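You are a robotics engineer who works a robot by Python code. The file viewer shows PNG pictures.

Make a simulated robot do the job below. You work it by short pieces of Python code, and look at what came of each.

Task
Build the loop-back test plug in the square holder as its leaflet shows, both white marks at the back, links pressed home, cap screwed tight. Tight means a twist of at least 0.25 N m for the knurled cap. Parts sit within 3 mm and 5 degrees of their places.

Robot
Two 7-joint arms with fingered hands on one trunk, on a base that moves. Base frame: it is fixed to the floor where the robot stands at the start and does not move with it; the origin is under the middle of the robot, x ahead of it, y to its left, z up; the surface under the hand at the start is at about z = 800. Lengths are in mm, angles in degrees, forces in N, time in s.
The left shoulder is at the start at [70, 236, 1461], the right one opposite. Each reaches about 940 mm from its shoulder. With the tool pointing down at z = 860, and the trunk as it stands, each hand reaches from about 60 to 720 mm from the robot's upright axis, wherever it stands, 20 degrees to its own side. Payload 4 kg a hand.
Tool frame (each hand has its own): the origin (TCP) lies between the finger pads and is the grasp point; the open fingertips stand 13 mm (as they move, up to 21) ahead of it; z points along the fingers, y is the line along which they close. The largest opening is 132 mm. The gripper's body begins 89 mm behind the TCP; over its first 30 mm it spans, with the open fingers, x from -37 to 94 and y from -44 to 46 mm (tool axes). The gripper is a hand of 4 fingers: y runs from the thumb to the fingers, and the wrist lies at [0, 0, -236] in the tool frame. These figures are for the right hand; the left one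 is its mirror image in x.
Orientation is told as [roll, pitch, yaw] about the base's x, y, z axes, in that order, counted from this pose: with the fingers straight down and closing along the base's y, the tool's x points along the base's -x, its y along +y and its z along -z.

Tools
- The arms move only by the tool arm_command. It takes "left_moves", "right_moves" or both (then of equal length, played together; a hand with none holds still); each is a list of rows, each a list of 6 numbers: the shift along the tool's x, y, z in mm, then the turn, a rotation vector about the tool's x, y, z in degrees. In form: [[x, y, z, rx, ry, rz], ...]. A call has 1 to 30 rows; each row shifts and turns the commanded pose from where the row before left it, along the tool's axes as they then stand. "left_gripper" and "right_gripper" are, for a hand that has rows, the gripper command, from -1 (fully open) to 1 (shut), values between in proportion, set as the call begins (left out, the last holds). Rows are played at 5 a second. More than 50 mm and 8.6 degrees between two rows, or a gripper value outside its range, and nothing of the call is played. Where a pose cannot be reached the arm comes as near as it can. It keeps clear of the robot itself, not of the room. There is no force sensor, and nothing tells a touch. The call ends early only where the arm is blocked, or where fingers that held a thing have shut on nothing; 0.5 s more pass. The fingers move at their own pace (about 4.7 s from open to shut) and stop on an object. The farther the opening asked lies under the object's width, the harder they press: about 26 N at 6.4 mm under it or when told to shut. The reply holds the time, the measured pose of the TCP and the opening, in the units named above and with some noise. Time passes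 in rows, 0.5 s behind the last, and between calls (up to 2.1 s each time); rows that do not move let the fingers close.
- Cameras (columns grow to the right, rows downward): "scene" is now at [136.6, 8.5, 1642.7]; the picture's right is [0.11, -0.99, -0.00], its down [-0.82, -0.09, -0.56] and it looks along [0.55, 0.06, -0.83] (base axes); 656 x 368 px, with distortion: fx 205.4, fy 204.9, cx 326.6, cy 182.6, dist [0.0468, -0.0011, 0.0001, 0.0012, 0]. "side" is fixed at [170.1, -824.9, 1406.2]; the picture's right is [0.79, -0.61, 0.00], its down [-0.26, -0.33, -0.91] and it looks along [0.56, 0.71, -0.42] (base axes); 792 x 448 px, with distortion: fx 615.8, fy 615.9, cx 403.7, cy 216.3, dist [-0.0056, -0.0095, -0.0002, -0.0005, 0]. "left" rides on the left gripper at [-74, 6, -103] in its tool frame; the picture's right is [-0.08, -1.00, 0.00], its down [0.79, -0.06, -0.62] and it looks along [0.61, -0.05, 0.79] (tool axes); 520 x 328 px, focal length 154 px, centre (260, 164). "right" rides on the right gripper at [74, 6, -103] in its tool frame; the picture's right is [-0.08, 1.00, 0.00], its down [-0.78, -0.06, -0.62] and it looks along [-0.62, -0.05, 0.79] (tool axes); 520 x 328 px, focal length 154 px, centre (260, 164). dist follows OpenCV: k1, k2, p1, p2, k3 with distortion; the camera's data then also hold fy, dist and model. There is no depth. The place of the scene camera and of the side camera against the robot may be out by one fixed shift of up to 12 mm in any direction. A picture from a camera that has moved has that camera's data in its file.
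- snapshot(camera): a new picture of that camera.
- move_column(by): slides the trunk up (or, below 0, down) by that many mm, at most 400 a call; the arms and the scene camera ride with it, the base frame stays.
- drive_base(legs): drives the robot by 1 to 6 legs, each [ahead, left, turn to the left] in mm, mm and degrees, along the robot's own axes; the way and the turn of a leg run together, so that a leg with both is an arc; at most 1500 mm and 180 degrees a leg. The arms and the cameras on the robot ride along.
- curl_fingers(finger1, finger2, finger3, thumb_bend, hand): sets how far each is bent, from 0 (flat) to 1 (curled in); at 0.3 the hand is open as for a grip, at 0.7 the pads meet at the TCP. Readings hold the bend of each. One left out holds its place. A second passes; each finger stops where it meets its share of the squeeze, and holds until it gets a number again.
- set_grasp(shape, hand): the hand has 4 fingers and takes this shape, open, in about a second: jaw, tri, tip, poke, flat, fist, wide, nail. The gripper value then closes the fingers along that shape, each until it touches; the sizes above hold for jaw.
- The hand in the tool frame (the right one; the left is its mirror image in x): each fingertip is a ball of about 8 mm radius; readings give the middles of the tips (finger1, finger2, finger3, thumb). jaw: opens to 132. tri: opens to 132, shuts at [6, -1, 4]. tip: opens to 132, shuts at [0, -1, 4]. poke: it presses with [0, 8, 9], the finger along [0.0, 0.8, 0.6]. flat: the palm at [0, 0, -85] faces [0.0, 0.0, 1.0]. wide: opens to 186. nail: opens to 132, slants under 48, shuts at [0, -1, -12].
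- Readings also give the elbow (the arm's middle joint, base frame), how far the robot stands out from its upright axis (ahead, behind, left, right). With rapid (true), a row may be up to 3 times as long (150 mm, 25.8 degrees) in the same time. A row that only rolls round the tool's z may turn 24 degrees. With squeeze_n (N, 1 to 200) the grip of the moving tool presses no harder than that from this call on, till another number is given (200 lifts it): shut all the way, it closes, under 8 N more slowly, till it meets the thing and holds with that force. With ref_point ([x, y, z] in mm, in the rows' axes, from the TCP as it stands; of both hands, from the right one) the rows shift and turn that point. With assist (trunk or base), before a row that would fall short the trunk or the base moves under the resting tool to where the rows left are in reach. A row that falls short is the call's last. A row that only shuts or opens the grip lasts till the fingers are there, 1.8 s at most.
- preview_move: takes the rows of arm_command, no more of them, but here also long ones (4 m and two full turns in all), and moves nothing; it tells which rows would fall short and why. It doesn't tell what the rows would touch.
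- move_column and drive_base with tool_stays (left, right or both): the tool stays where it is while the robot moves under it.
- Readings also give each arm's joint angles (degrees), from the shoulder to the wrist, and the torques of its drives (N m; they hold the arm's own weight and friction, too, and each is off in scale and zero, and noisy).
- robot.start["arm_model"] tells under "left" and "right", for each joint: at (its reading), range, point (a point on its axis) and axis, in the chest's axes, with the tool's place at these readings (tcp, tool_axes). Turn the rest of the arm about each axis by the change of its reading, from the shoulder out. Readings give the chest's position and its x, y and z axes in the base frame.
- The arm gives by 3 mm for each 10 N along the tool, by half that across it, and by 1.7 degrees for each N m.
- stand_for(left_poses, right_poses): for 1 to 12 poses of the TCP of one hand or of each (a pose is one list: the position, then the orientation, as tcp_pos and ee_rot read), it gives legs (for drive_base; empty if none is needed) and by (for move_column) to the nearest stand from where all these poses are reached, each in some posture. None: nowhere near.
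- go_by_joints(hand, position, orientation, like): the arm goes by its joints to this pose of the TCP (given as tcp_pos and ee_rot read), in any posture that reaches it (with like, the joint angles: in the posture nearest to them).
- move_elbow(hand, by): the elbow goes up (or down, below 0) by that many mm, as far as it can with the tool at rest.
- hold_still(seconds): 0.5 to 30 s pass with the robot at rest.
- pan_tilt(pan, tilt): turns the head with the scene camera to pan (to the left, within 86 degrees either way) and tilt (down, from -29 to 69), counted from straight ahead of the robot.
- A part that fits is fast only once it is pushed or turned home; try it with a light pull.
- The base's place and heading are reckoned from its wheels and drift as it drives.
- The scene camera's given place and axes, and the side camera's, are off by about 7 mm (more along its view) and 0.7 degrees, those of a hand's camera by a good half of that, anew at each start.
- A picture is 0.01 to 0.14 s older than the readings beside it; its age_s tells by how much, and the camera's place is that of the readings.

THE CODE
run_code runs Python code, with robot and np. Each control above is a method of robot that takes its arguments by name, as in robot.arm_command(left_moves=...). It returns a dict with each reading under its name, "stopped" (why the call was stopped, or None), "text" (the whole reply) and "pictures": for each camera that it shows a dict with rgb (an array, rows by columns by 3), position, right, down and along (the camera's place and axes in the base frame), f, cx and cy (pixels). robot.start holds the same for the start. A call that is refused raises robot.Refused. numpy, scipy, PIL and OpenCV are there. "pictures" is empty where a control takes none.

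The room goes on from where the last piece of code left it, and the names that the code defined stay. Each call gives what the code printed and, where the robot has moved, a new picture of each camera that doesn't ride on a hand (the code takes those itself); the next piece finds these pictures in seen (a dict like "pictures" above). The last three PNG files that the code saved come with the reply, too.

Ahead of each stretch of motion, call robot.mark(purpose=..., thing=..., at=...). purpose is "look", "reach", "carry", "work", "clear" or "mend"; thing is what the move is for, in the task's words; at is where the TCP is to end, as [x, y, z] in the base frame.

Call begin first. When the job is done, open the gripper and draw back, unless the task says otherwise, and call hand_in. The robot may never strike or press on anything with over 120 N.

Request:
begin()

```text
The code runs in /workdir/runs/start0.
time: 0.0
left_tcp_pos: [401.6, 272.3, 1025.2]
left_ee_rot: [0.0, 0.0, 0.0]
left_finger_gap: 131.5
left_shape: jaw
left_bend: [0.3, 0.3, 0.3, 0.3]
left_fingertips: [[-24.2, 73.8, 5.3], [-0.2, 74.2, 5.2], [22.9, 73.7, 5.5], [-0.6, -75.8, 4.6]]
left_joint angles: [77.9, 58.3, -99.4, 120.6, -76.0, -15.5, -119.0]
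left_joint torques: [13.39, 3.75, 5.52, 1.44, -0.12, -0.12, 0.0]
left_elbow: [274.7, 515.2, 1413.1]
right_tcp_pos: [431.8, -450.6, 1125.0]
right_ee_rot: [-0.1, 0.1, 0.0]
right_finger_gap: 131.8
right_shape: jaw
right_bend: [0.3, 0.3, 0.3, 0.3]
right_fingertips: [[22.8, 74.7, 4.7], [-1.2, 74.2, 4.5], [-22.7, 73.5, 4.3], [0.8, -74.7, 4.1]]
right_joint angles: [-39.2, 113.8, 20.4, 112.2, -63.6, 9.1, 36.5]
right_joint torques: [15.77, 8.8, 9.14, -1.42, -0.02, 0.09, 0.04]
right_elbow: [186.9, -550.4, 1557.5]
trunk travel left (down, up): [-940.0, 0.0]
robot x, y, heading: [0.3, -0.7, -0.2]
stands out: [502.0, 288.0, 586.0, 631.0]
chest position: [4.5, -0.2, 1459.8]
chest axes: [[1.0, 0.0, -0.0029], [0.0, 1.0, 0.0004], [0.0029, -0.0004, 1.0]]
head pan, tilt: [6.5, 56.0]
at 0 s; pictures: scene, side
```

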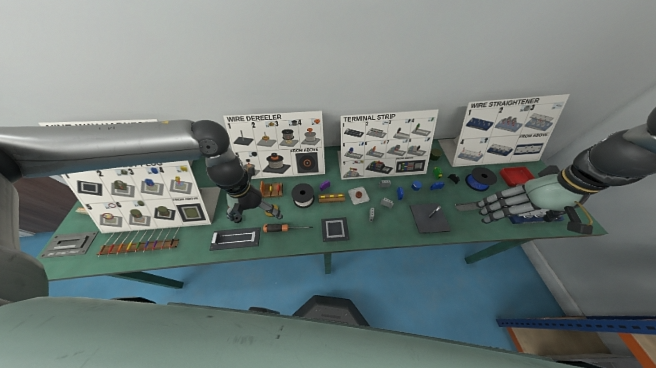

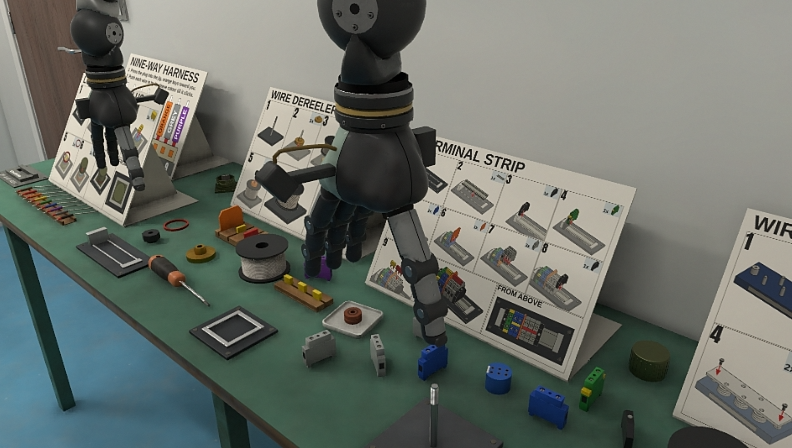

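```python
from PIL import Image
import cv2
def save(p,name,scale=2,crop=None):
    im=Image.fromarray(p['rgb'] if isinstance(p,dict) else p)
    if crop: im=im.crop(crop)
    im=im.resize((int(im.width*scale),int(im.height*scale)),Image.LANCZOS)
    im.save(name)
print(robot.start.keys())
P={}
for c in ['scene','side','left','right']:
    r=robot.snapshot(camera=c)
    P[c]=r['pictures'][c]
    print(c,{k:v for k,v in P[c].items() if k!='rgb'})
save(P['left'],'l.png',3);save(P['right'],'r.png',3);save(P['scene'],'s.png',3)
print(robot.start['arm_model'])
```

```text
dict_keys(['stopped', 'text', 'time', 'left_tcp_pos', 'left_ee_rot', 'left_finger_gap', 'left_shape', 'left_bend', 'left_fingertips', 'left_joint angles', 'left_joint torques', 'left_elbow', 'right_tcp_pos', 'right_ee_rot', 'right_finger_gap', 'right_shape', 'right_bend', 'right_fingertips', 'right_joint angles', 'right_joint torques', 'right_elbow', 'trunk travel left (down, up)', 'robot x, y, heading', 'stands out', 'chest position', 'chest axes', 'head pan, tilt', 'pictures', 'arm_model'])
scene {'position': array([ 136.6,    8.5, 1642.7]), 'right': array([ 1.127e-01, -9.936e-01, -8.000e-04]), 'down': array([-0.8249, -0.0931, -0.5575]), 'along': array([ 0.5539,  0.0635, -0.8302]), 'f': 205.4, 'cx': 326.6, 'cy': 182.6, 'fy': 204.9, 'dist': array([ 0.0468, -0.0011,  0.0001,  0.0012,  0.    ]), 'model': 'radial', 'age_s': 0.029}
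side {'position': array([ 170.1, -824.9, 1406.2]), 'right': array([ 0.789 , -0.6145,  0.    ]), 'down': array([-0.2598, -0.3336, -0.9062]), 'along': array([ 0.5568,  0.715 , -0.4228]), 'f': 615.8, 'cx': 403.7, 'cy': 216.3, 'fy': 615.9, 'dist': array([-0.0056, -0.0095, -0.0002, -0.0005,  0.    ]), 'model': 'radial', 'age_s': 0.052}
left {'position': array([ 474.3,  276.7, 1127.9]), 'right': array([ 7.830e-02, -9.969e-01, -2.000e-04]), 'down': array([-0.7847, -0.0617,  0.6167]), 'along': array([-0.6149, -0.0482, -0.7871]), 'f': 153.7, 'cx': 260.0, 'cy': 164.0, 'age_s': 0.025}
right {'position': array([ 357.7, -445.5, 1229.1]), 'right': array([7.610e-02, 9.971e-01, 8.000e-04]), 'down': array([ 0.7846, -0.0604,  0.617 ]), 'along': array([ 0.6152, -0.0463, -0.787 ]), 'f': 153.7, 'cx': 260.0, 'cy': 164.0, 'age_s': 0.038}
{'left': {'at': [77.86, 58.25, -99.36, 120.56, -76.0, -15.52, -119.03], 'range': [[-66.0, 170.0], [-23.0, 147.0], [-147.0, 147.0], [2.0, 144.0], [-84.0, 84.0], [-115.0, 115.0], [-172.0, 172.0]], 'point': [[65.8, 162.9, 0.4], [65.8, 236.2, 0.4], [119.4, 324.8, -11.1], [269.3, 515.2, -48.2], [412.3, 283.5, -121.1], [394.3, 273.3, -196.8], [394.6, 273.3, -251.8]], 'axis': [[0.0, -1.0, 0.0004], [0.2076, 0.0004, 0.9782], [-0.5147, -0.8503, 0.1096], [-0.34, 0.0851, -0.9366], [-0.8434, -0.4681, 0.2637], [-0.4858, 0.874, -0.0025], [-0.0047, 0.0002, 1.0]], 'slides': [False, False, False, False, False, False, False], 'tcp': [395.4, 273.2, -433.2], 'tool_axes': [[-1.0, -0.0006, -0.0047], [-0.0006, 1.0, -0.0002], [0.0047, -0.0002, -1.0]]}, 'right': {'at': [-39.21, 113.79, 20.44, 112.22, -63.63, 9.07, 36.52], 'range': [[-66.0, 170.0], [-23.0, 147.0], [-147.0, 147.0], [2.0, 144.0], [-84.0, 84.0], [-115.0, 115.0], [-172.0, 172.0]], 'point': [[65.8, -161.6, 0.5], [65.8, -234.9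, 0.6], [92.3, -330.2, 33.3], [183.2, -548.3, 98.8], [415.6, -439.7, -18.1], [423.4, -449.7, -95.6], [423.6, -449.8, -150.6]], 'axis': [[0.0, -1.0, 0.0004], [-0.7767, 0.0003, 0.6299], [0.254, -0.9149, 0.3137], [0.2688, 0.3783, 0.8858], [0.5865, -0.7938, 0.161], [0.8039, 0.5948, 0.0035], [0.0048, -0.0006, -1.0]], 'slides': [False, False, False, False, False, False, False], 'tcp': [424.5, -449.9, -331.9], 'tool_axes': [[-1.0, 0.0005, -0.0048], [0.0005, 1.0, -0.0006], [0.0048, -0.0006, -1.0]]}}
at 0 s; pictures: l.png, r.png, s.png
```

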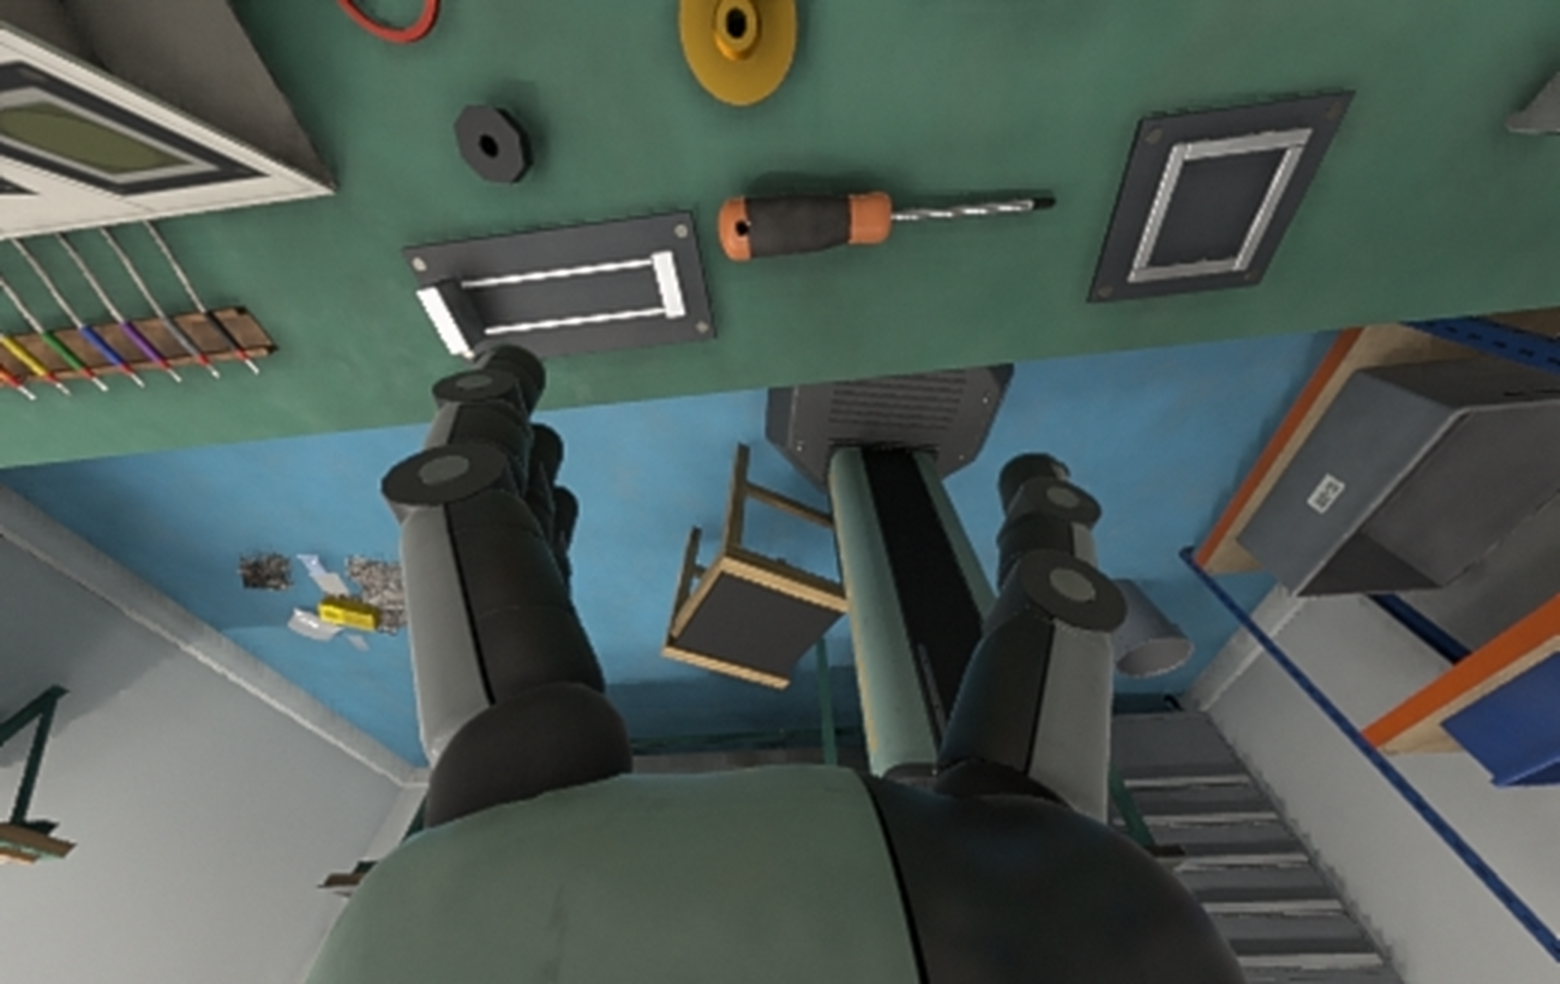

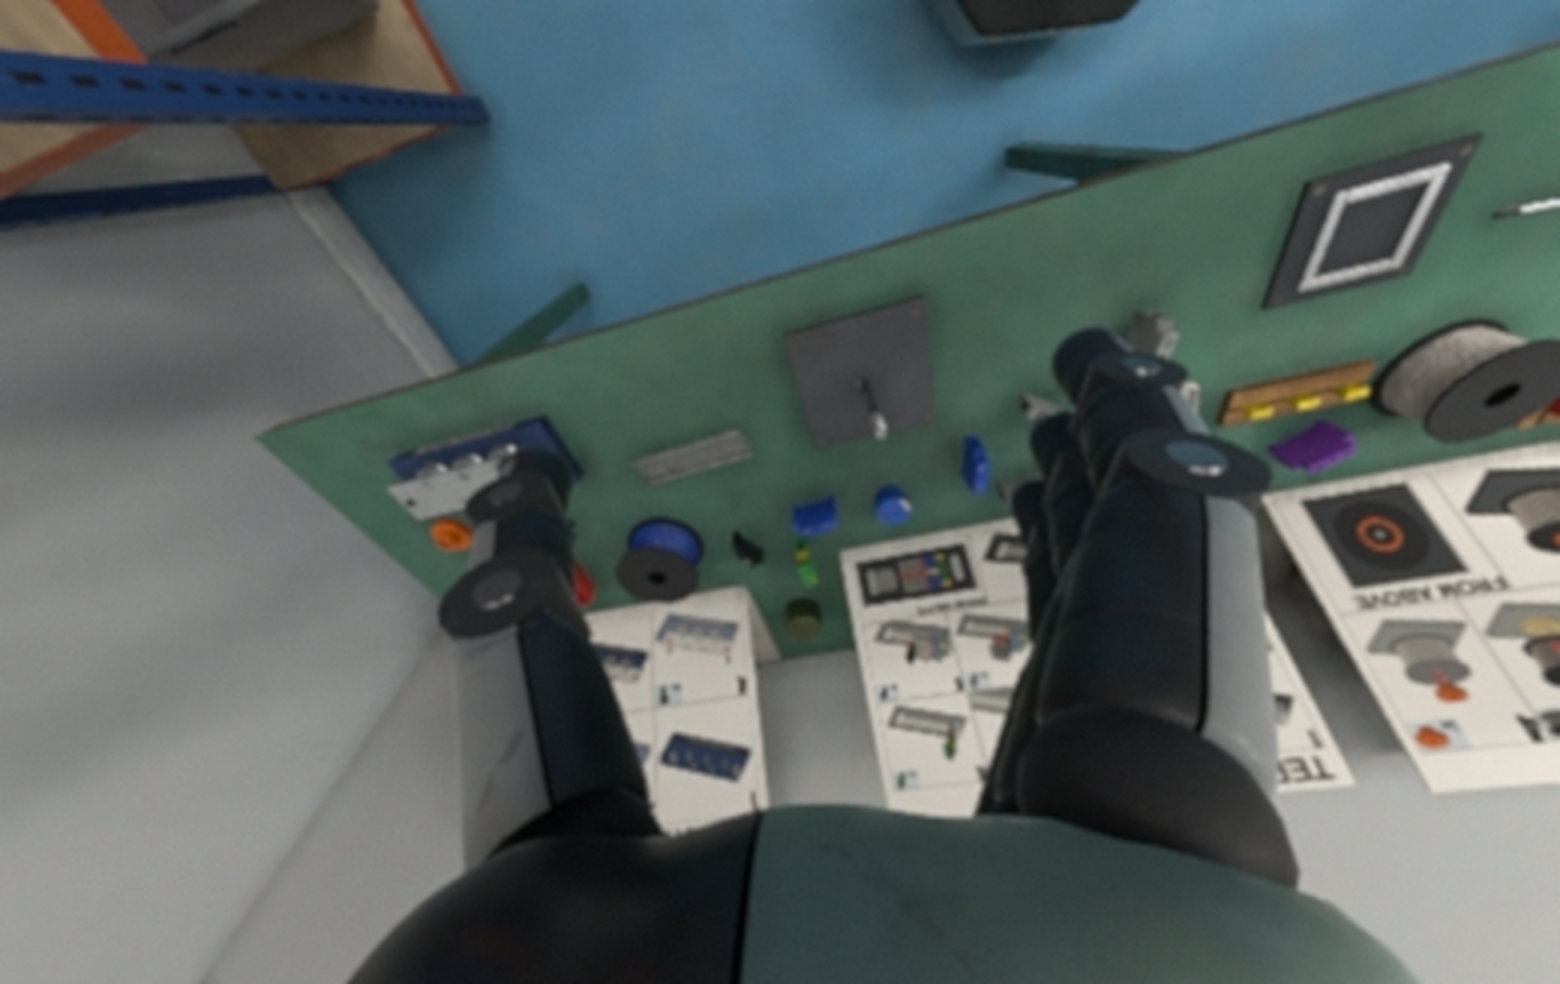

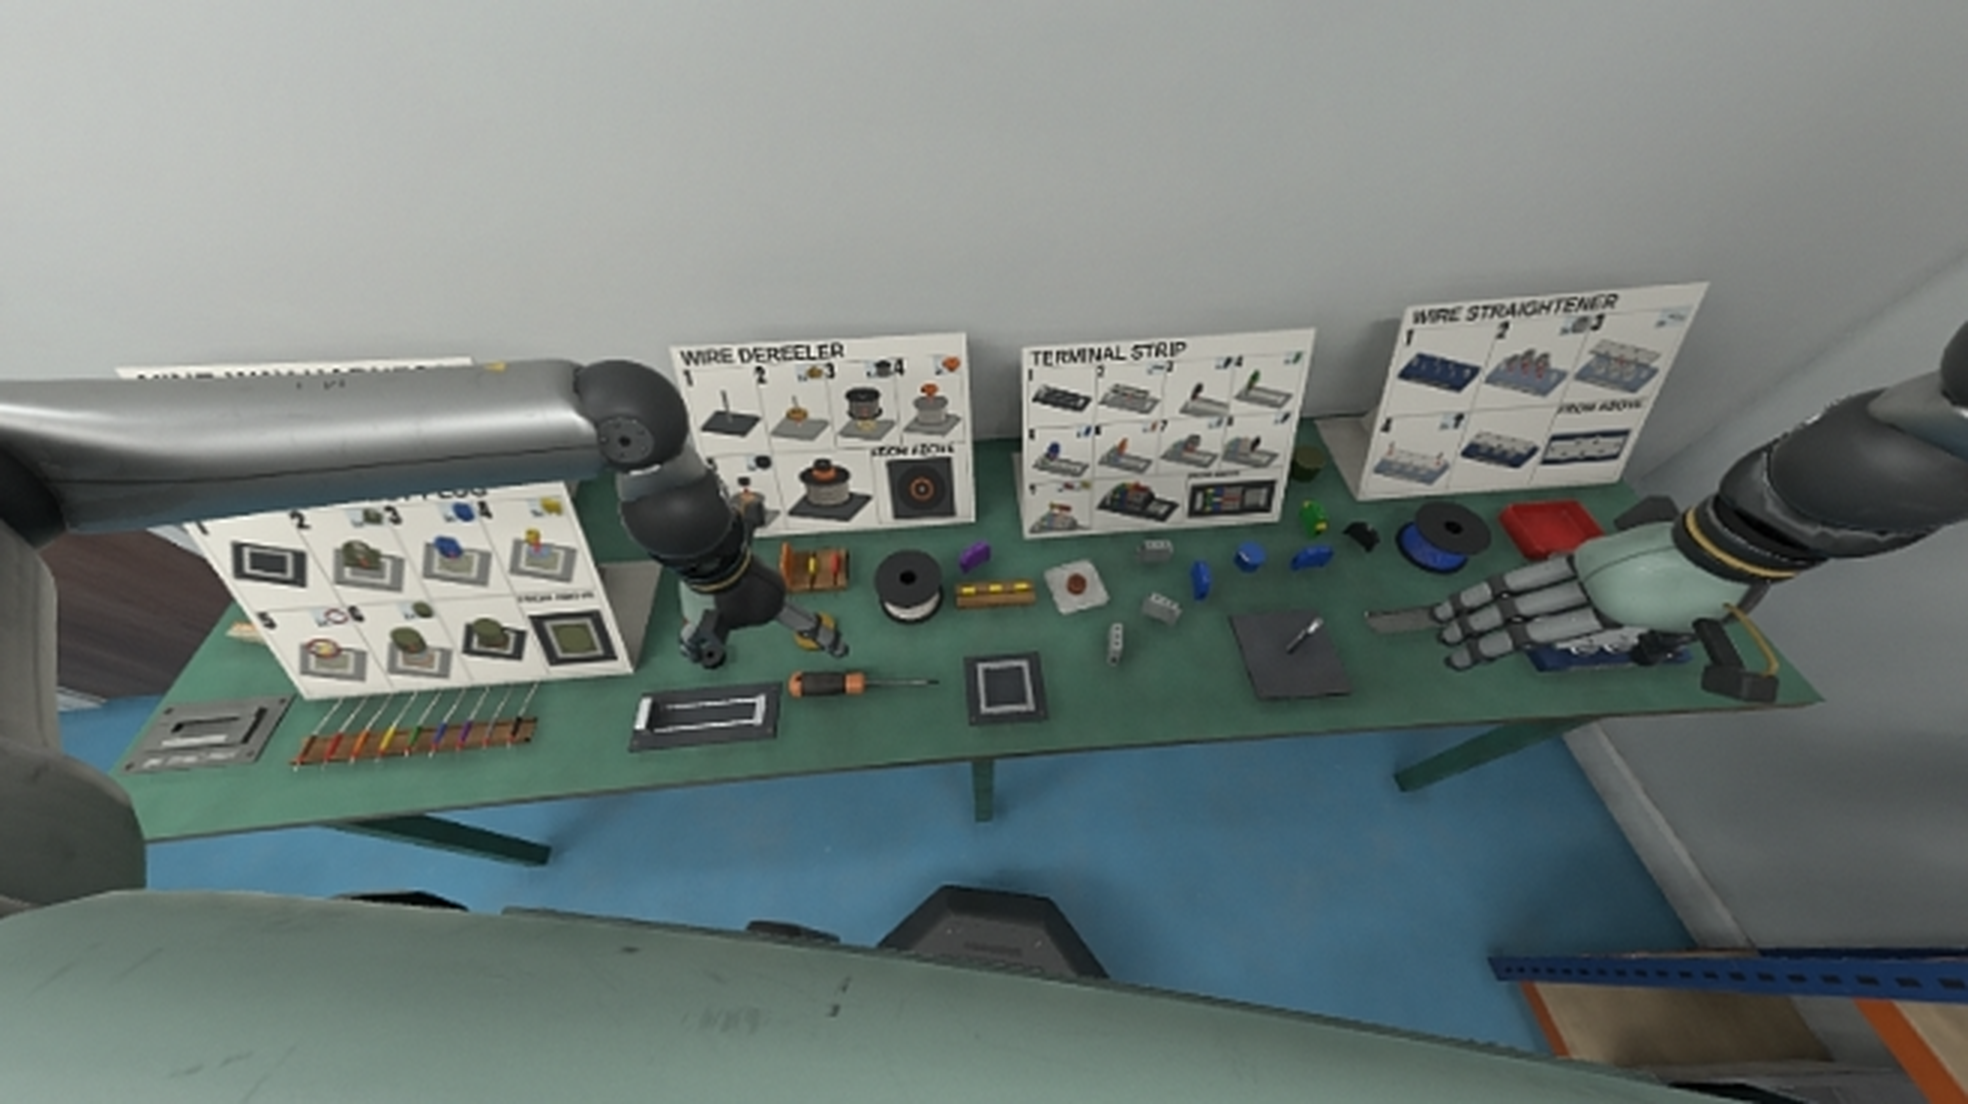

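```python
def snap(c,n=1):
    ps=[robot.snapshot(camera=c) for i in range(n)]
    p=dict(ps[-1]['pictures'][c])
    if n>1: p['rgb']=np.mean([q['pictures'][c]['rgb'].astype(float) for q in ps],0).round().astype(np.uint8)
    global last
    last=ps[-1]
    return p
S0=snap('scene',6); D0=snap('side',6)
print(last['time'])
save(S0,'a.png',9,(50,150,230,245))
save(D0,'b.png',4,(0,80,400,370))
save(D0,'c.png',4,(380,230,792,448))
```

```text
Traceback (most recent call last):
  File "code2", line 10, in <module>
    print(last['time'])
          ~~~~^^^^^^^^
KeyError: 'time'
at 0 s; pictures: none, as the robot has not moved
```

```python
print(last.keys(), last['text'])
save(S0,'a.png',9,(50,150,230,245))
save(D0,'b.png',4,(0,80,400,370))
save(D0,'c.png',4,(380,230,792,448))
```

```text
dict_keys(['stopped', 'text', 'taken', 'pictures']) taken
at 0 s; pictures: a.png, b.png, c.png
```

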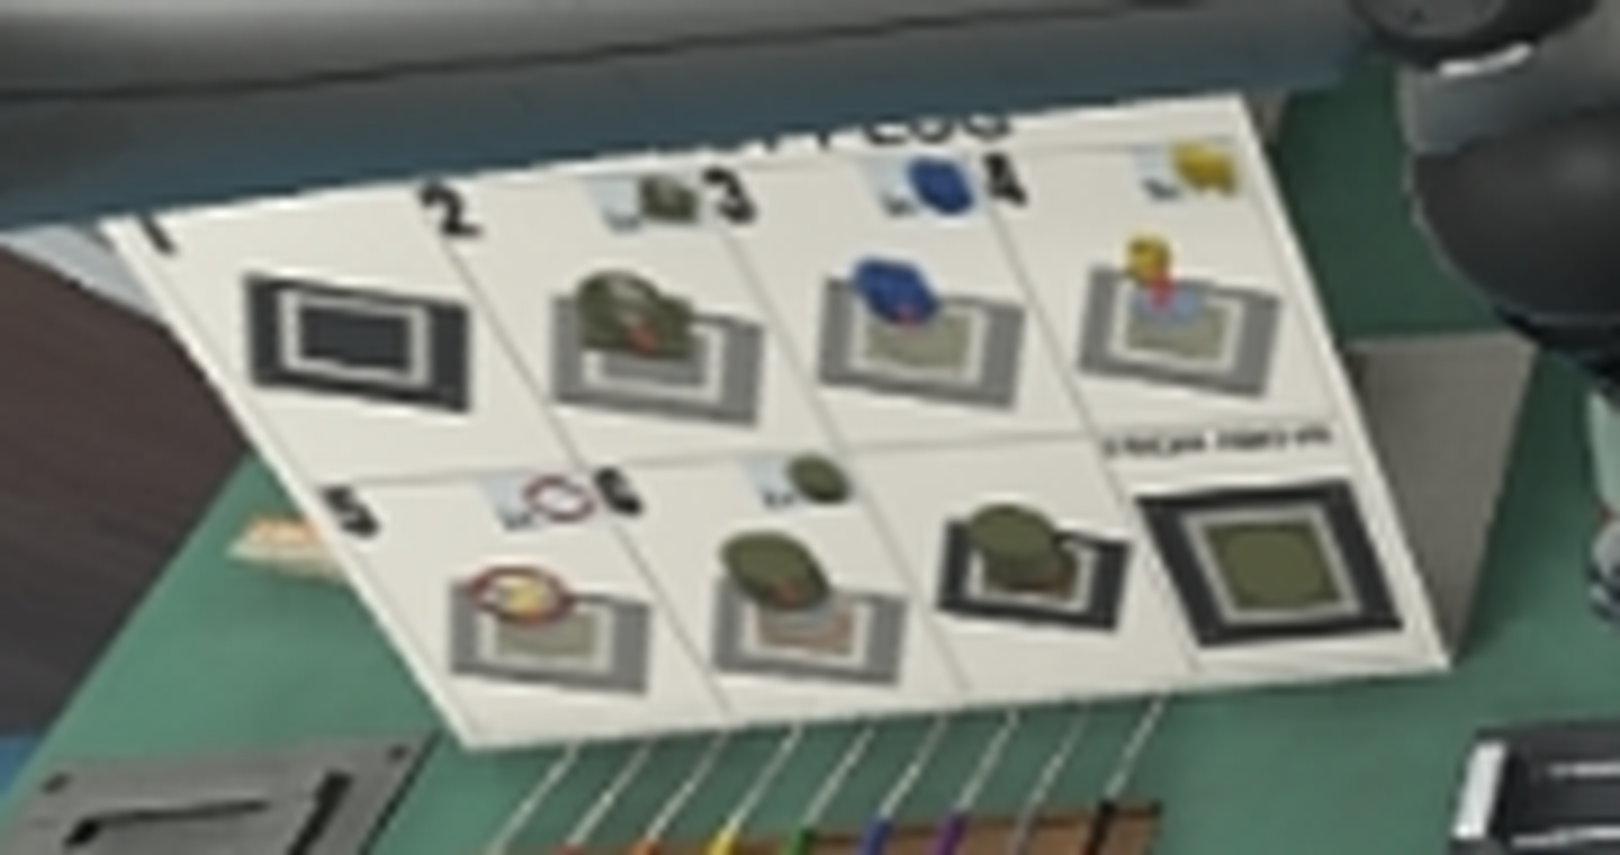

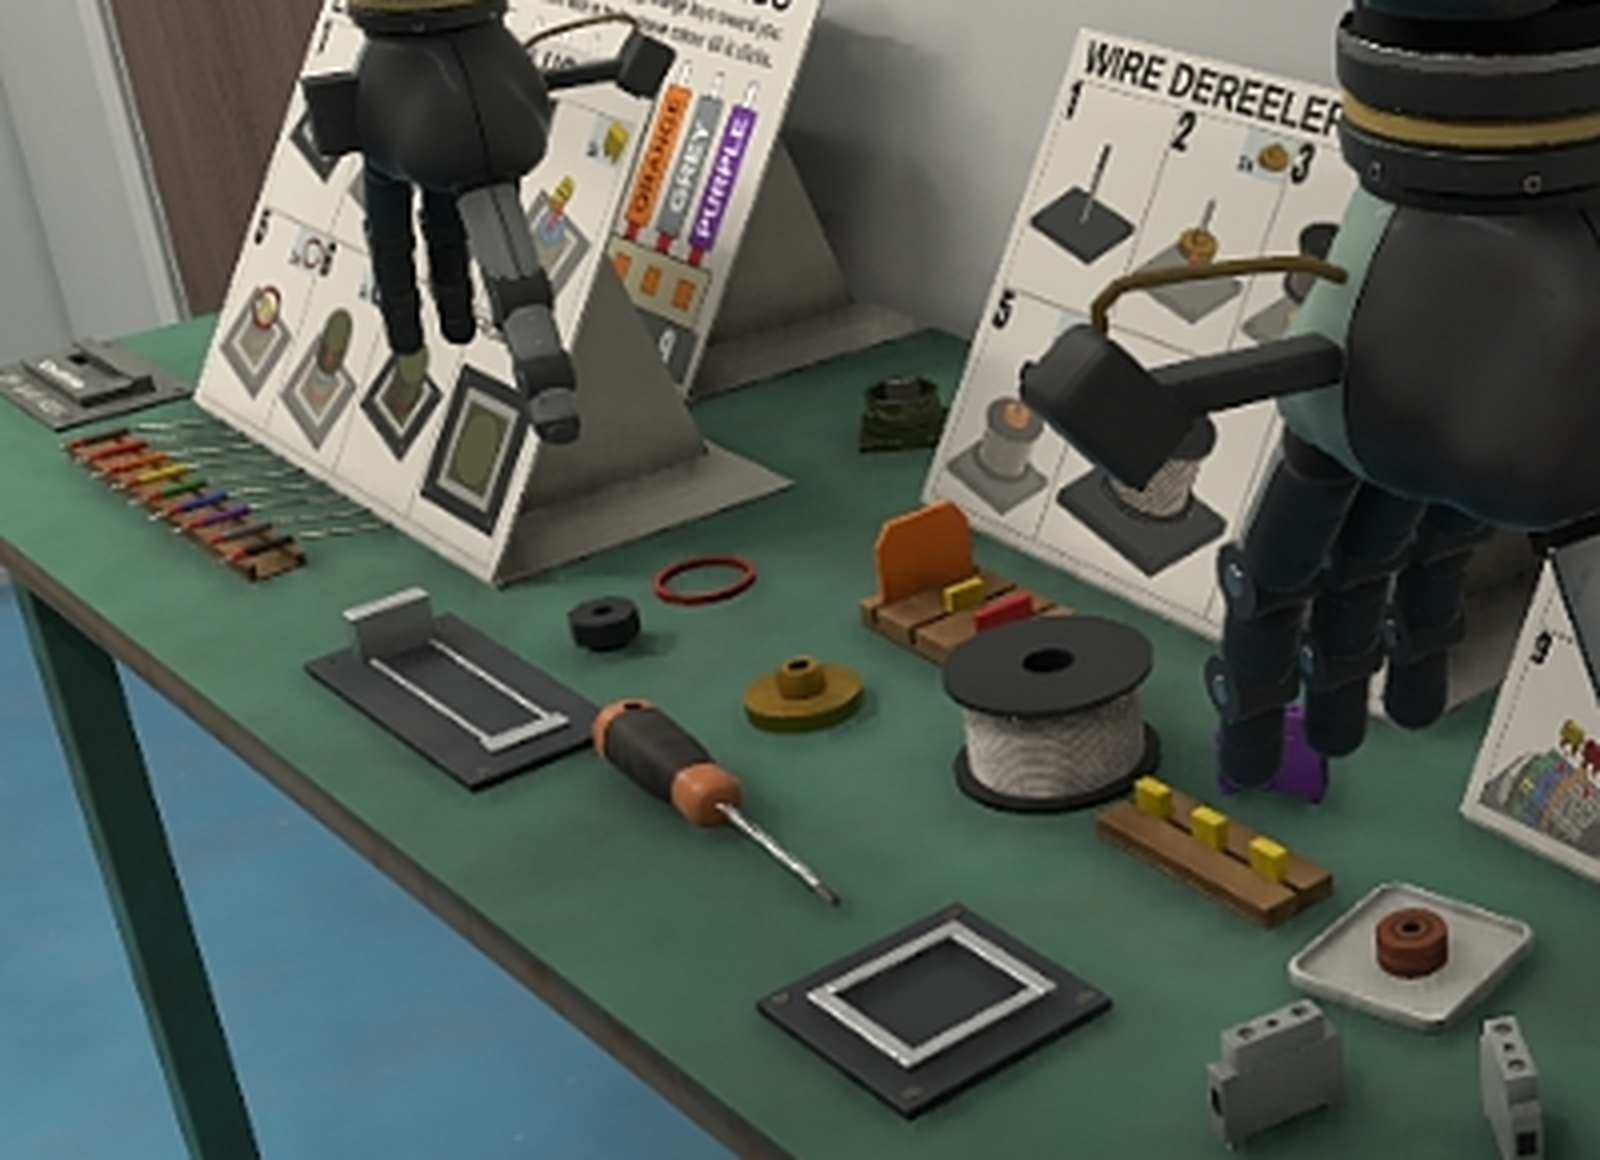

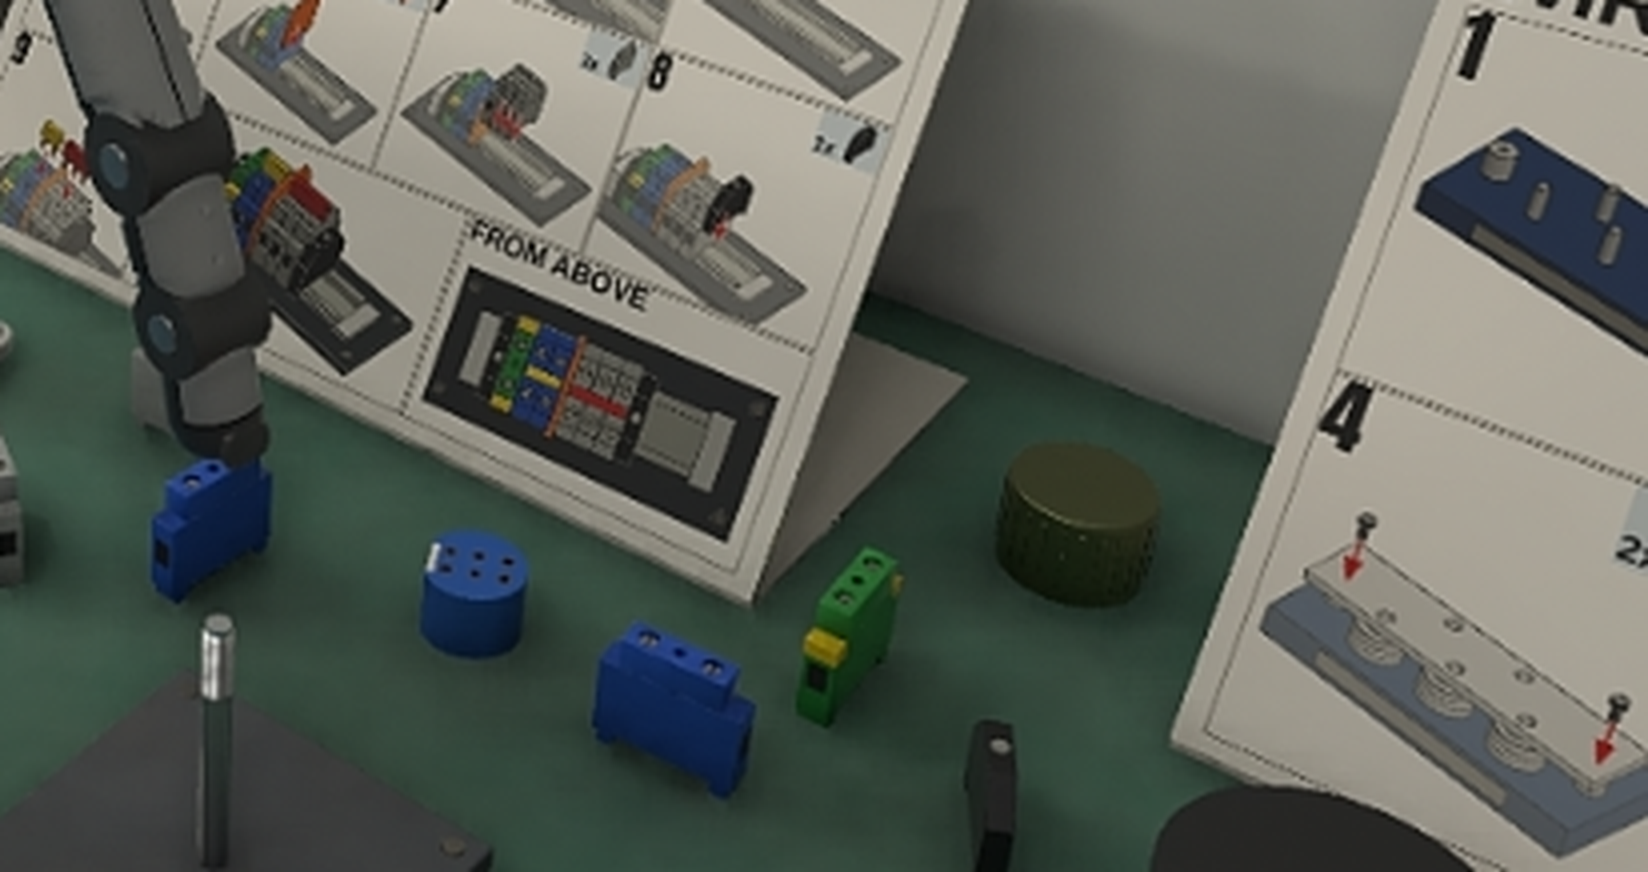

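```python
from scipy.spatial.transform import Rotation as Rot
np.set_printoptions(precision=2,suppress=True,linewidth=160)
def KD(p):
    K=np.array([[p['f'],0,p['cx']],[0,p.get('fy',p['f']),p['cy']],[0,0,1.]]); return K,np.array(p.get('dist',np.zeros(5)),float)
def RC(p): return np.array([p['right'],p['down'],p['along']],float)
def ray(p,uv):
    K,D=KD(p); n=cv2.undistortPointsIter(np.array(uv,float).reshape(-1,1,2),K,D,None,None,(3,100,1e-9)).reshape(-1,2)
    d=np.c_[n,np.ones(len(n))]@RC(p); return d/np.linalg.norm(d,axis=1)[:,None]
def onz(p,uv,z):
    d=ray(p,uv); o=np.array(p['position']); X=o+d*((z-o[2])/d[:,2])[:,None]; return X.squeeze()
def proj(p,X):
    K,D=KD(p); Xc=(np.array(X,float).reshape(-1,3)-p['position'])@RC(p).T
    return cv2.projectPoints(Xc,np.zeros(3),np.zeros(3),K,D)[0].reshape(-1,2).squeeze()
def tri(obs):
    A=np.zeros((3,3));b=np.zeros(3)
    for p,uv in obs:
        d=ray(p,uv)[0];M=np.eye(3)-np.outer(d,d);A+=M;b+=M@p['position']
    X=np.linalg.solve(A,b)
    return X,[proj(p,X)-np.array(uv) for p,uv in obs]
def grid(p,name,crop,scale,step=10,gain=1.0):
    rgb=p['rgb'] if isinstance(p,dict) else p
    rgb=np.clip(rgb.astype(float)*gain,0,255).astype(np.uint8)
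    im=np.array(Image.fromarray(rgb).crop(crop).resize((int((crop[2]-crop[0])*scale),int((crop[3]-crop[1])*scale)),Image.BICUBIC))
    for u in range(-(-crop[0]//step)*step,crop[2],step):
        x=int((u-crop[0]+.5)*scale); cv2.line(im,(x,0),(x,12),(255,255,0),1); cv2.putText(im,str(u),(x-12,26),0,.42,(255,255,0),1)
        for v in range(-(-crop[1]//step)*step,crop[3],step):
            y=int((v-crop[1]+.5)*scale); cv2.circle(im,(x,y),1,(255,0,255),-1)
    for v in range(-(-crop[1]//step)*step,crop[3],step):
        y=int((v-crop[1]+.5)*scale); cv2.line(im,(0,y),(12,y),(255,255,0),1); cv2.putText(im,str(v),(14,y+4),0,.42,(255,255,0),1)
    if name: Image.fromarray(im).save(name)
    return im
try:
    ray(S0,[1,1])
except Exception as e:
    print(e)
    def ray(p,uv):
        K,D=KD(p); uv=np.array(uv,float).reshape(-1,2)
        nd=(uv-K[:2,2])/[K[0,0],K[1,1]]; n=nd.copy()
        for i in range(40):
            r2=(n**2).sum(1);x,y=n.T
            k=1+D[0]*r2+D[1]*r2**2+D[4]*r2**3
            t=np.c_[2*D[2]*x*y+D[3]*(r2+2*x*x),D[2]*(r2+2*y*y)+2*D[3]*x*y]
            n=(nd-t)/k[:,None]
        d=np.c_[n,np.ones(len(n))]@RC(p); return d/np.linalg.norm(d,axis=1)[:,None]
L0=P['left'];R0=P['right']
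# holder corners
for s,d,l,r in [((964,657),(757,1003),(1090,300),(1480,135)),]:
    pass
side=lambda x,y:(x/4-.5,y/4+80-.5)
sc=lambda x,y:(x/3-.5,y/3-.5)
for n,s,d,l,r in [('near-left',(968,725),(757,1003),(1090,300),(1480,135)),('far-left',(964,657),(955,903),(1141,118),(1408,277)),('far-right',(1039,652),(1112,998),(1353,92),(1264,307)),('near-right',(1048,719),(910,1108),(1257,283),(1305,181))]:
    print(n,tri([(S0,sc(*s)),(D0,side(*d)),(L0,sc(*l)),(R0,sc(*r))]))
print('shell',onz(D0,side(900,435),800))
print('ring',onz(D0,side(704,580),802))
print('links',[onz(D0,side(*q),820) for q in [(1153,787),(1209,816),(1268,848)]])
s2=lambda x,y:(x/4+380-.5,y/4+230-.5)
print('insert',tri([(D0,s2(477,563)),(S0,sc(1251,553)),(R0,sc(893,508))]))
print('cap',tri([(D0,s2(1082,485)),(S0,sc(1309,459)),(R0,sc(803,622))]))
print('leaflet',onz(S0,[sc(304,698),sc(633,673)],800),onz(D0,[side(195,400),side(498,585)],800))
print('leaflet2',onz(S0,[sc(755,537),sc(975,522)],800),onz(D0,[side(922,498)],800))
print('leaflet3',onz(S0,[sc(1024,538),sc(1281,521),sc(1360,498),sc(1618,482)],800))
grid(D0,'a.png',(200,160,260,205),22,5,1.8)
grid(D0,'b.png',(470,350,525,405),18,5,1.4)
grid(D0,'c.png',(265,260,345,320),18,5,1.2)
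```

```text
near-left (array([403.1 ,  60.24, 804.25]), [array([-0.59,  0.4 ]), array([-2.92,  0.79]), array([ 1.78, -0.36]), array([-2.7 ,  2.91])])
far-left (array([499.34,  78.95, 805.46]), [array([-0.72,  0.79]), array([-2.53,  0.43]), array([ 3.64, -2.72]), array([-1.95,  1.6 ])])
far-right (array([518.62, -28.82, 805.08]), [array([-0.84,  1.02]), array([-3.43,  1.43]), array([ 5.54, -2.97]), array([-1.94,  2.48])])
near-right (array([423.15, -47.07, 803.73]), [array([-0.85,  0.59]), array([-3.28,  2.51]), array([ 3.65, -0.94]), array([-1.26,  2.8 ])])
shell [708.73 619.41 800.  ]
ring [532.47 478.75 802.  ]
links [array([609.38,  90.75, 820.  ]), array([617.12,  51.92, 820.  ]), array([624.31,  11.63, 820.  ])]
insert (array([ 712.94, -346.77,  828.22]), [array([-1.94,  0.66]), array([-0.62,  1.26]), array([-0.83,  2.54])])
cap (array([ 915.52, -461.45,  834.07]), [array([-1.85,  1.98]), array([-1.3 ,  1.44]), array([-1.01,  2.92])])
leaflet [[352.88 961.86 800.  ]
 [430.17 545.17 800.  ]] [[360.83 968.43 800.  ]
 [439.52 548.09 800.  ]]
leaflet2 [[681.19 449.47 800.  ]
 [753.25  89.89 800.  ]] [678.49 515.68 800.  ]
leaflet3 [[ 729.43    4.79  800.  ]
 [ 812.24 -420.09  800.  ]
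 [ 876.75 -558.24  800.  ]
 [ 955.99 -979.61  800.  ]]
at 0 s; pictures: a.png, b.png, c.png
```

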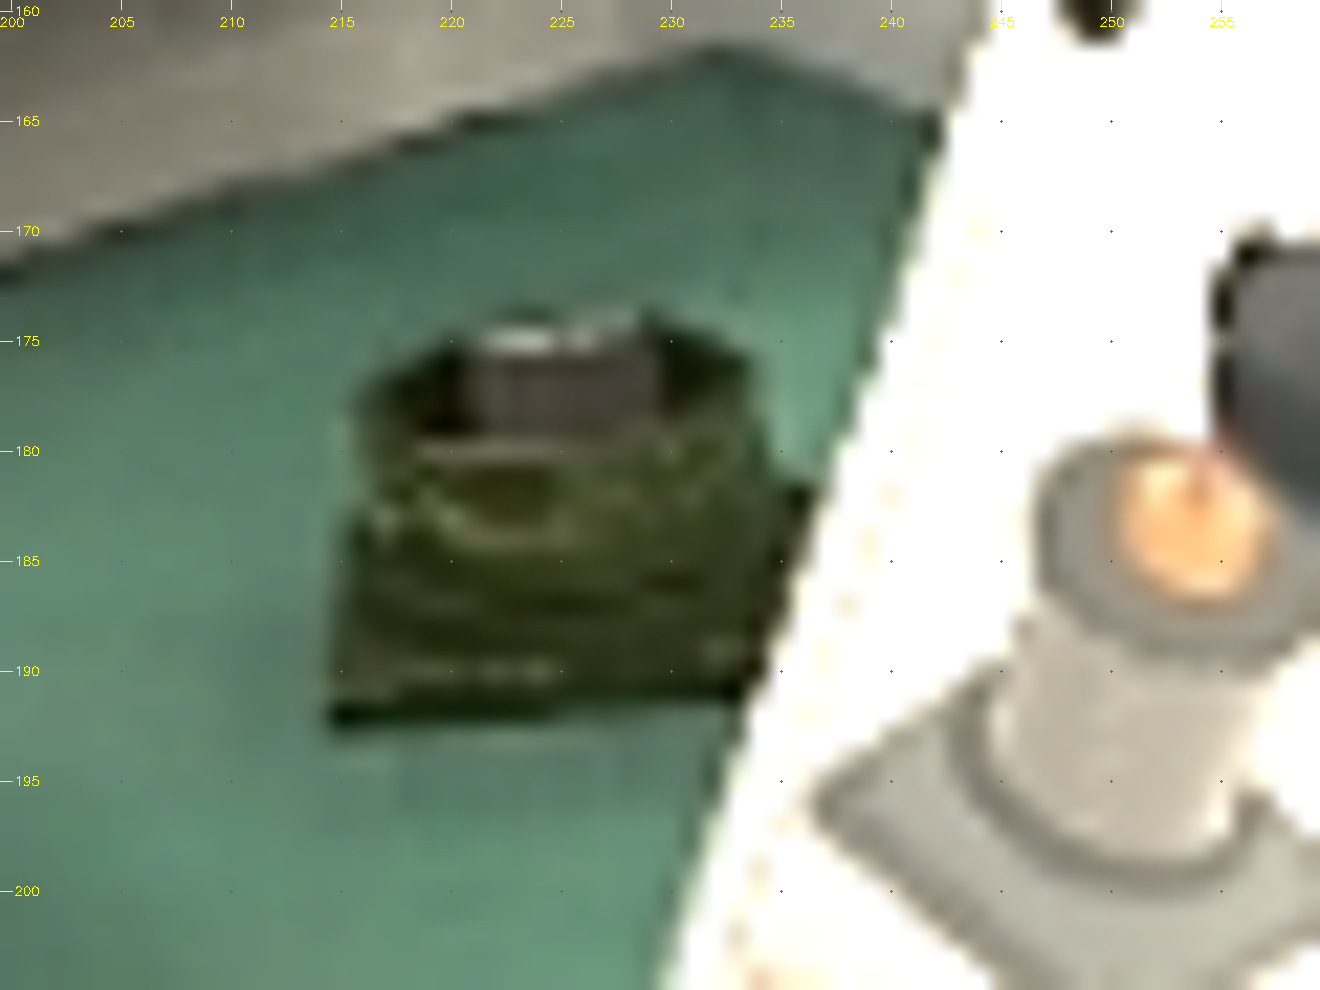

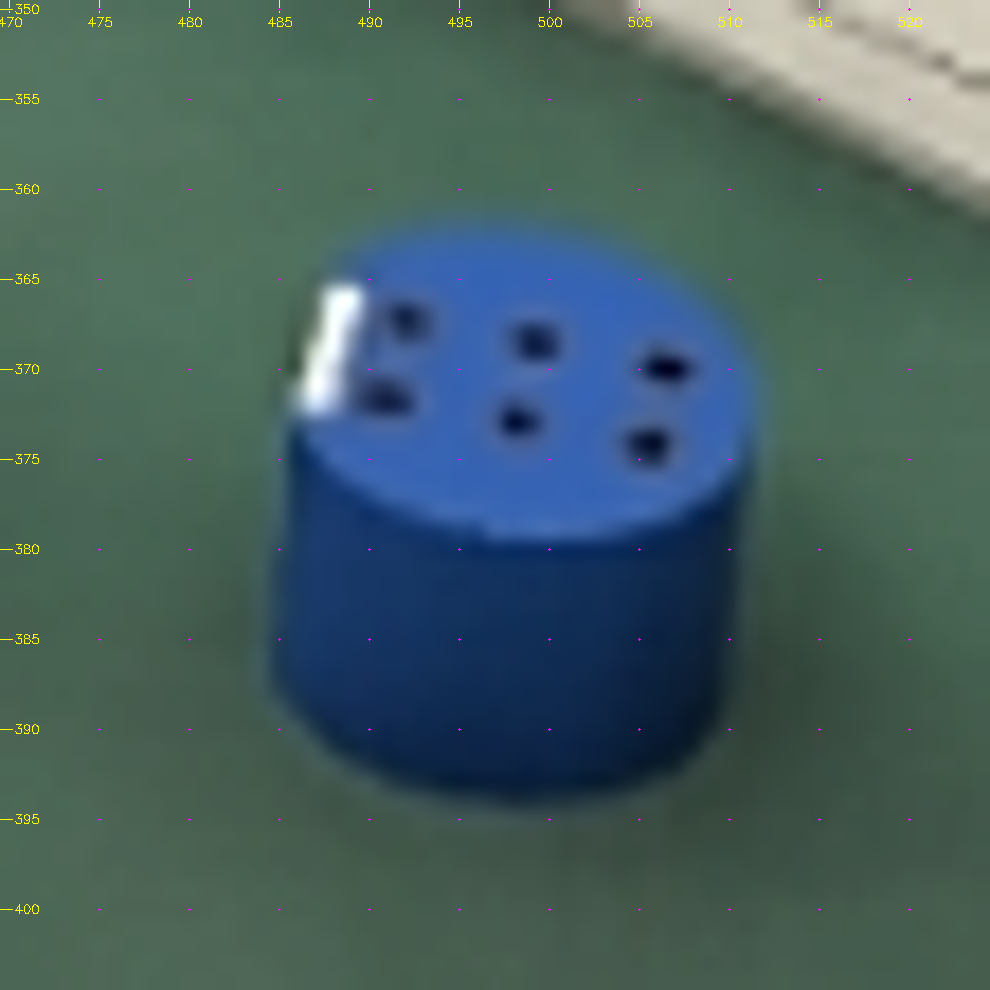

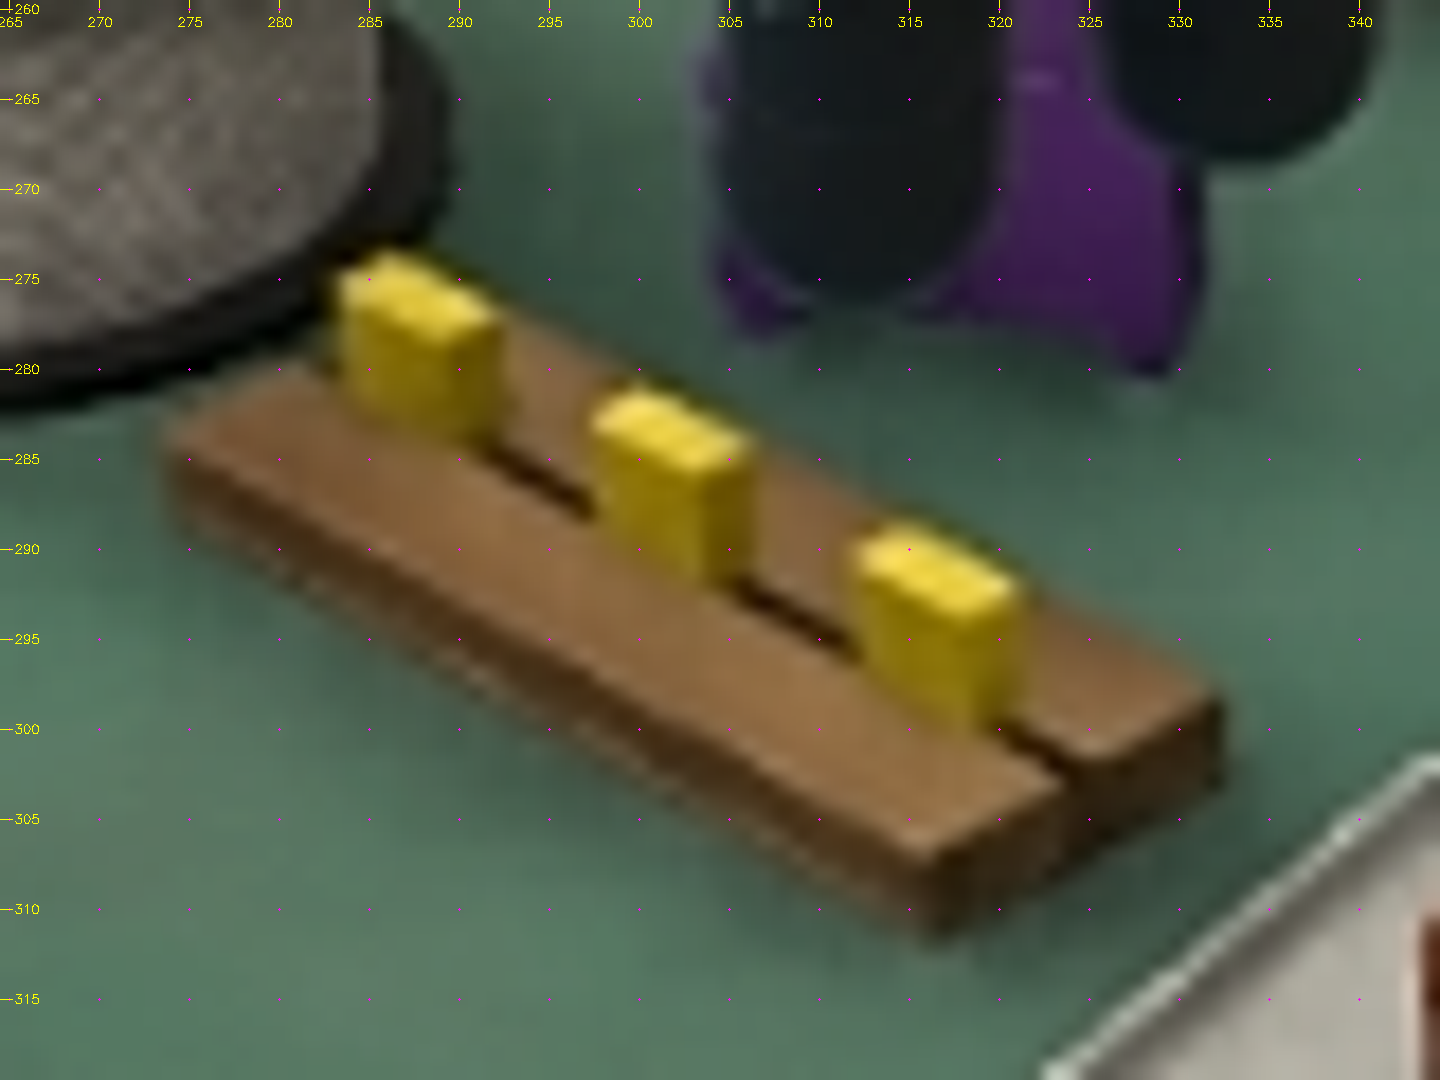

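```python
def Rz(a):
    a=np.radians(a);return np.array([[np.cos(a),-np.sin(a),0],[np.sin(a),np.cos(a),0],[0,0,1]])
e=onz(S0,[sc(150,840),sc(985,757),sc(1820,701)],800);print(e, np.degrees(np.arctan2(*(e[2]-e[0])[[0,1]]*[1,-1])))
TH=10.8
tb=lambda X:np.array(X)@Rz(TH)   # base->bench
fb=lambda X:np.array(X,float)@Rz(TH).T
print('edge',tb(e))
print('legs',tb(onz(S0,[sc(984,821),sc(545,866),sc(1402,792)],0)))
for z in (100,200,300): print('base front',z,(onz(S0,[sc(945,885),sc(1050,897),sc(880,945),sc(1105,975)],z)))
print('shelf',tb(onz(S0,[sc(1492,960)],0)), tb(onz(R0,[sc(485,110)],0)))
grid(D0,'a.png',(30,30,290,250),5.5,10,1.1)
grid(S0,'b.png',(20,100,260,250),6.5,10,1.1)
grid(D0,'c.png',(560,170,792,448),4.5,10,1.1)
print(robot.stand_for(left_poses=[[709,619,820,0,0,100]]))
print(robot.stand_for(right_poses=[[915,-461,820,0,0,10]]))
print(robot.preview_move(left_moves=[[-100,100,-50,0,0,-90]]))
```

```text
[[  175.95  1004.85   800.  ]
 [  366.27    30.37   800.  ]
 [  582.38 -1056.32   800.  ]] 11.154830749048068
edge [[  361.12   954.08   800.  ]
 [  365.47   -38.8    800.  ]
 [  374.13 -1146.73   800.  ]]
legs [[  431.02   -44.57     0.  ]
 [  424.18   983.9      0.  ]
 [  431.9  -1083.78     0.  ]]
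base front 100 [[ 277.01  105.98  100.  ]
 [ 280.9  -122.78  100.  ]
 [ 155.93  224.41  100.  ]
 [ 159.4  -239.07  100.  ]]
base front 200 [[ 267.91   99.66  200.  ]
 [ 271.55 -114.27  200.  ]
 [ 154.67  210.42  200.  ]
 [ 157.92 -223.02  200.  ]]
base front 300 [[ 258.8    93.34  300.  ]
 [ 262.19 -105.76  300.  ]
 [ 153.42  196.42  300.  ]
 [ 156.45 -206.97  300.  ]]
shelf [   93.25 -1108.62     0.  ] [   74.95 -1080.85     0.  ]
{'stopped': None, 'text': 'legs: [[150.0, 225.0, 0.0]]\nby: -200.0', 'legs': [[150.0, 225.0, 0.0]], 'by': -200.0, 'pictures': {}}
{'stopped': None, 'text': 'legs: [[375.0, -300.0, 0.0]]\nby: -100.0', 'legs': [[375.0, -300.0, 0.0]], 'by': -100.0, 'pictures': {}}
{'stopped': None, 'text': 'every row is in reach\nleft fingertips at the last pose, as now bent (base frame): [[426.0, 396.0, 1071.0], [426.0, 373.0, 1071.0], [426.0, 350.0, 1071.0], [576.0, 373.0, 1072.0]]', 'every row is in reach': '', 'left fingertips at the last pose, as now bent (base frame)': [[426.0, 396.0, 1071.0], [426.0, 373.0, 1071.0], [426.0, 350.0, 1071.0], [576.0, 373.0, 1072.0]], 'pictures': {}}
at 0 s; pictures: scene, side, a.png, b.png, c.png
```

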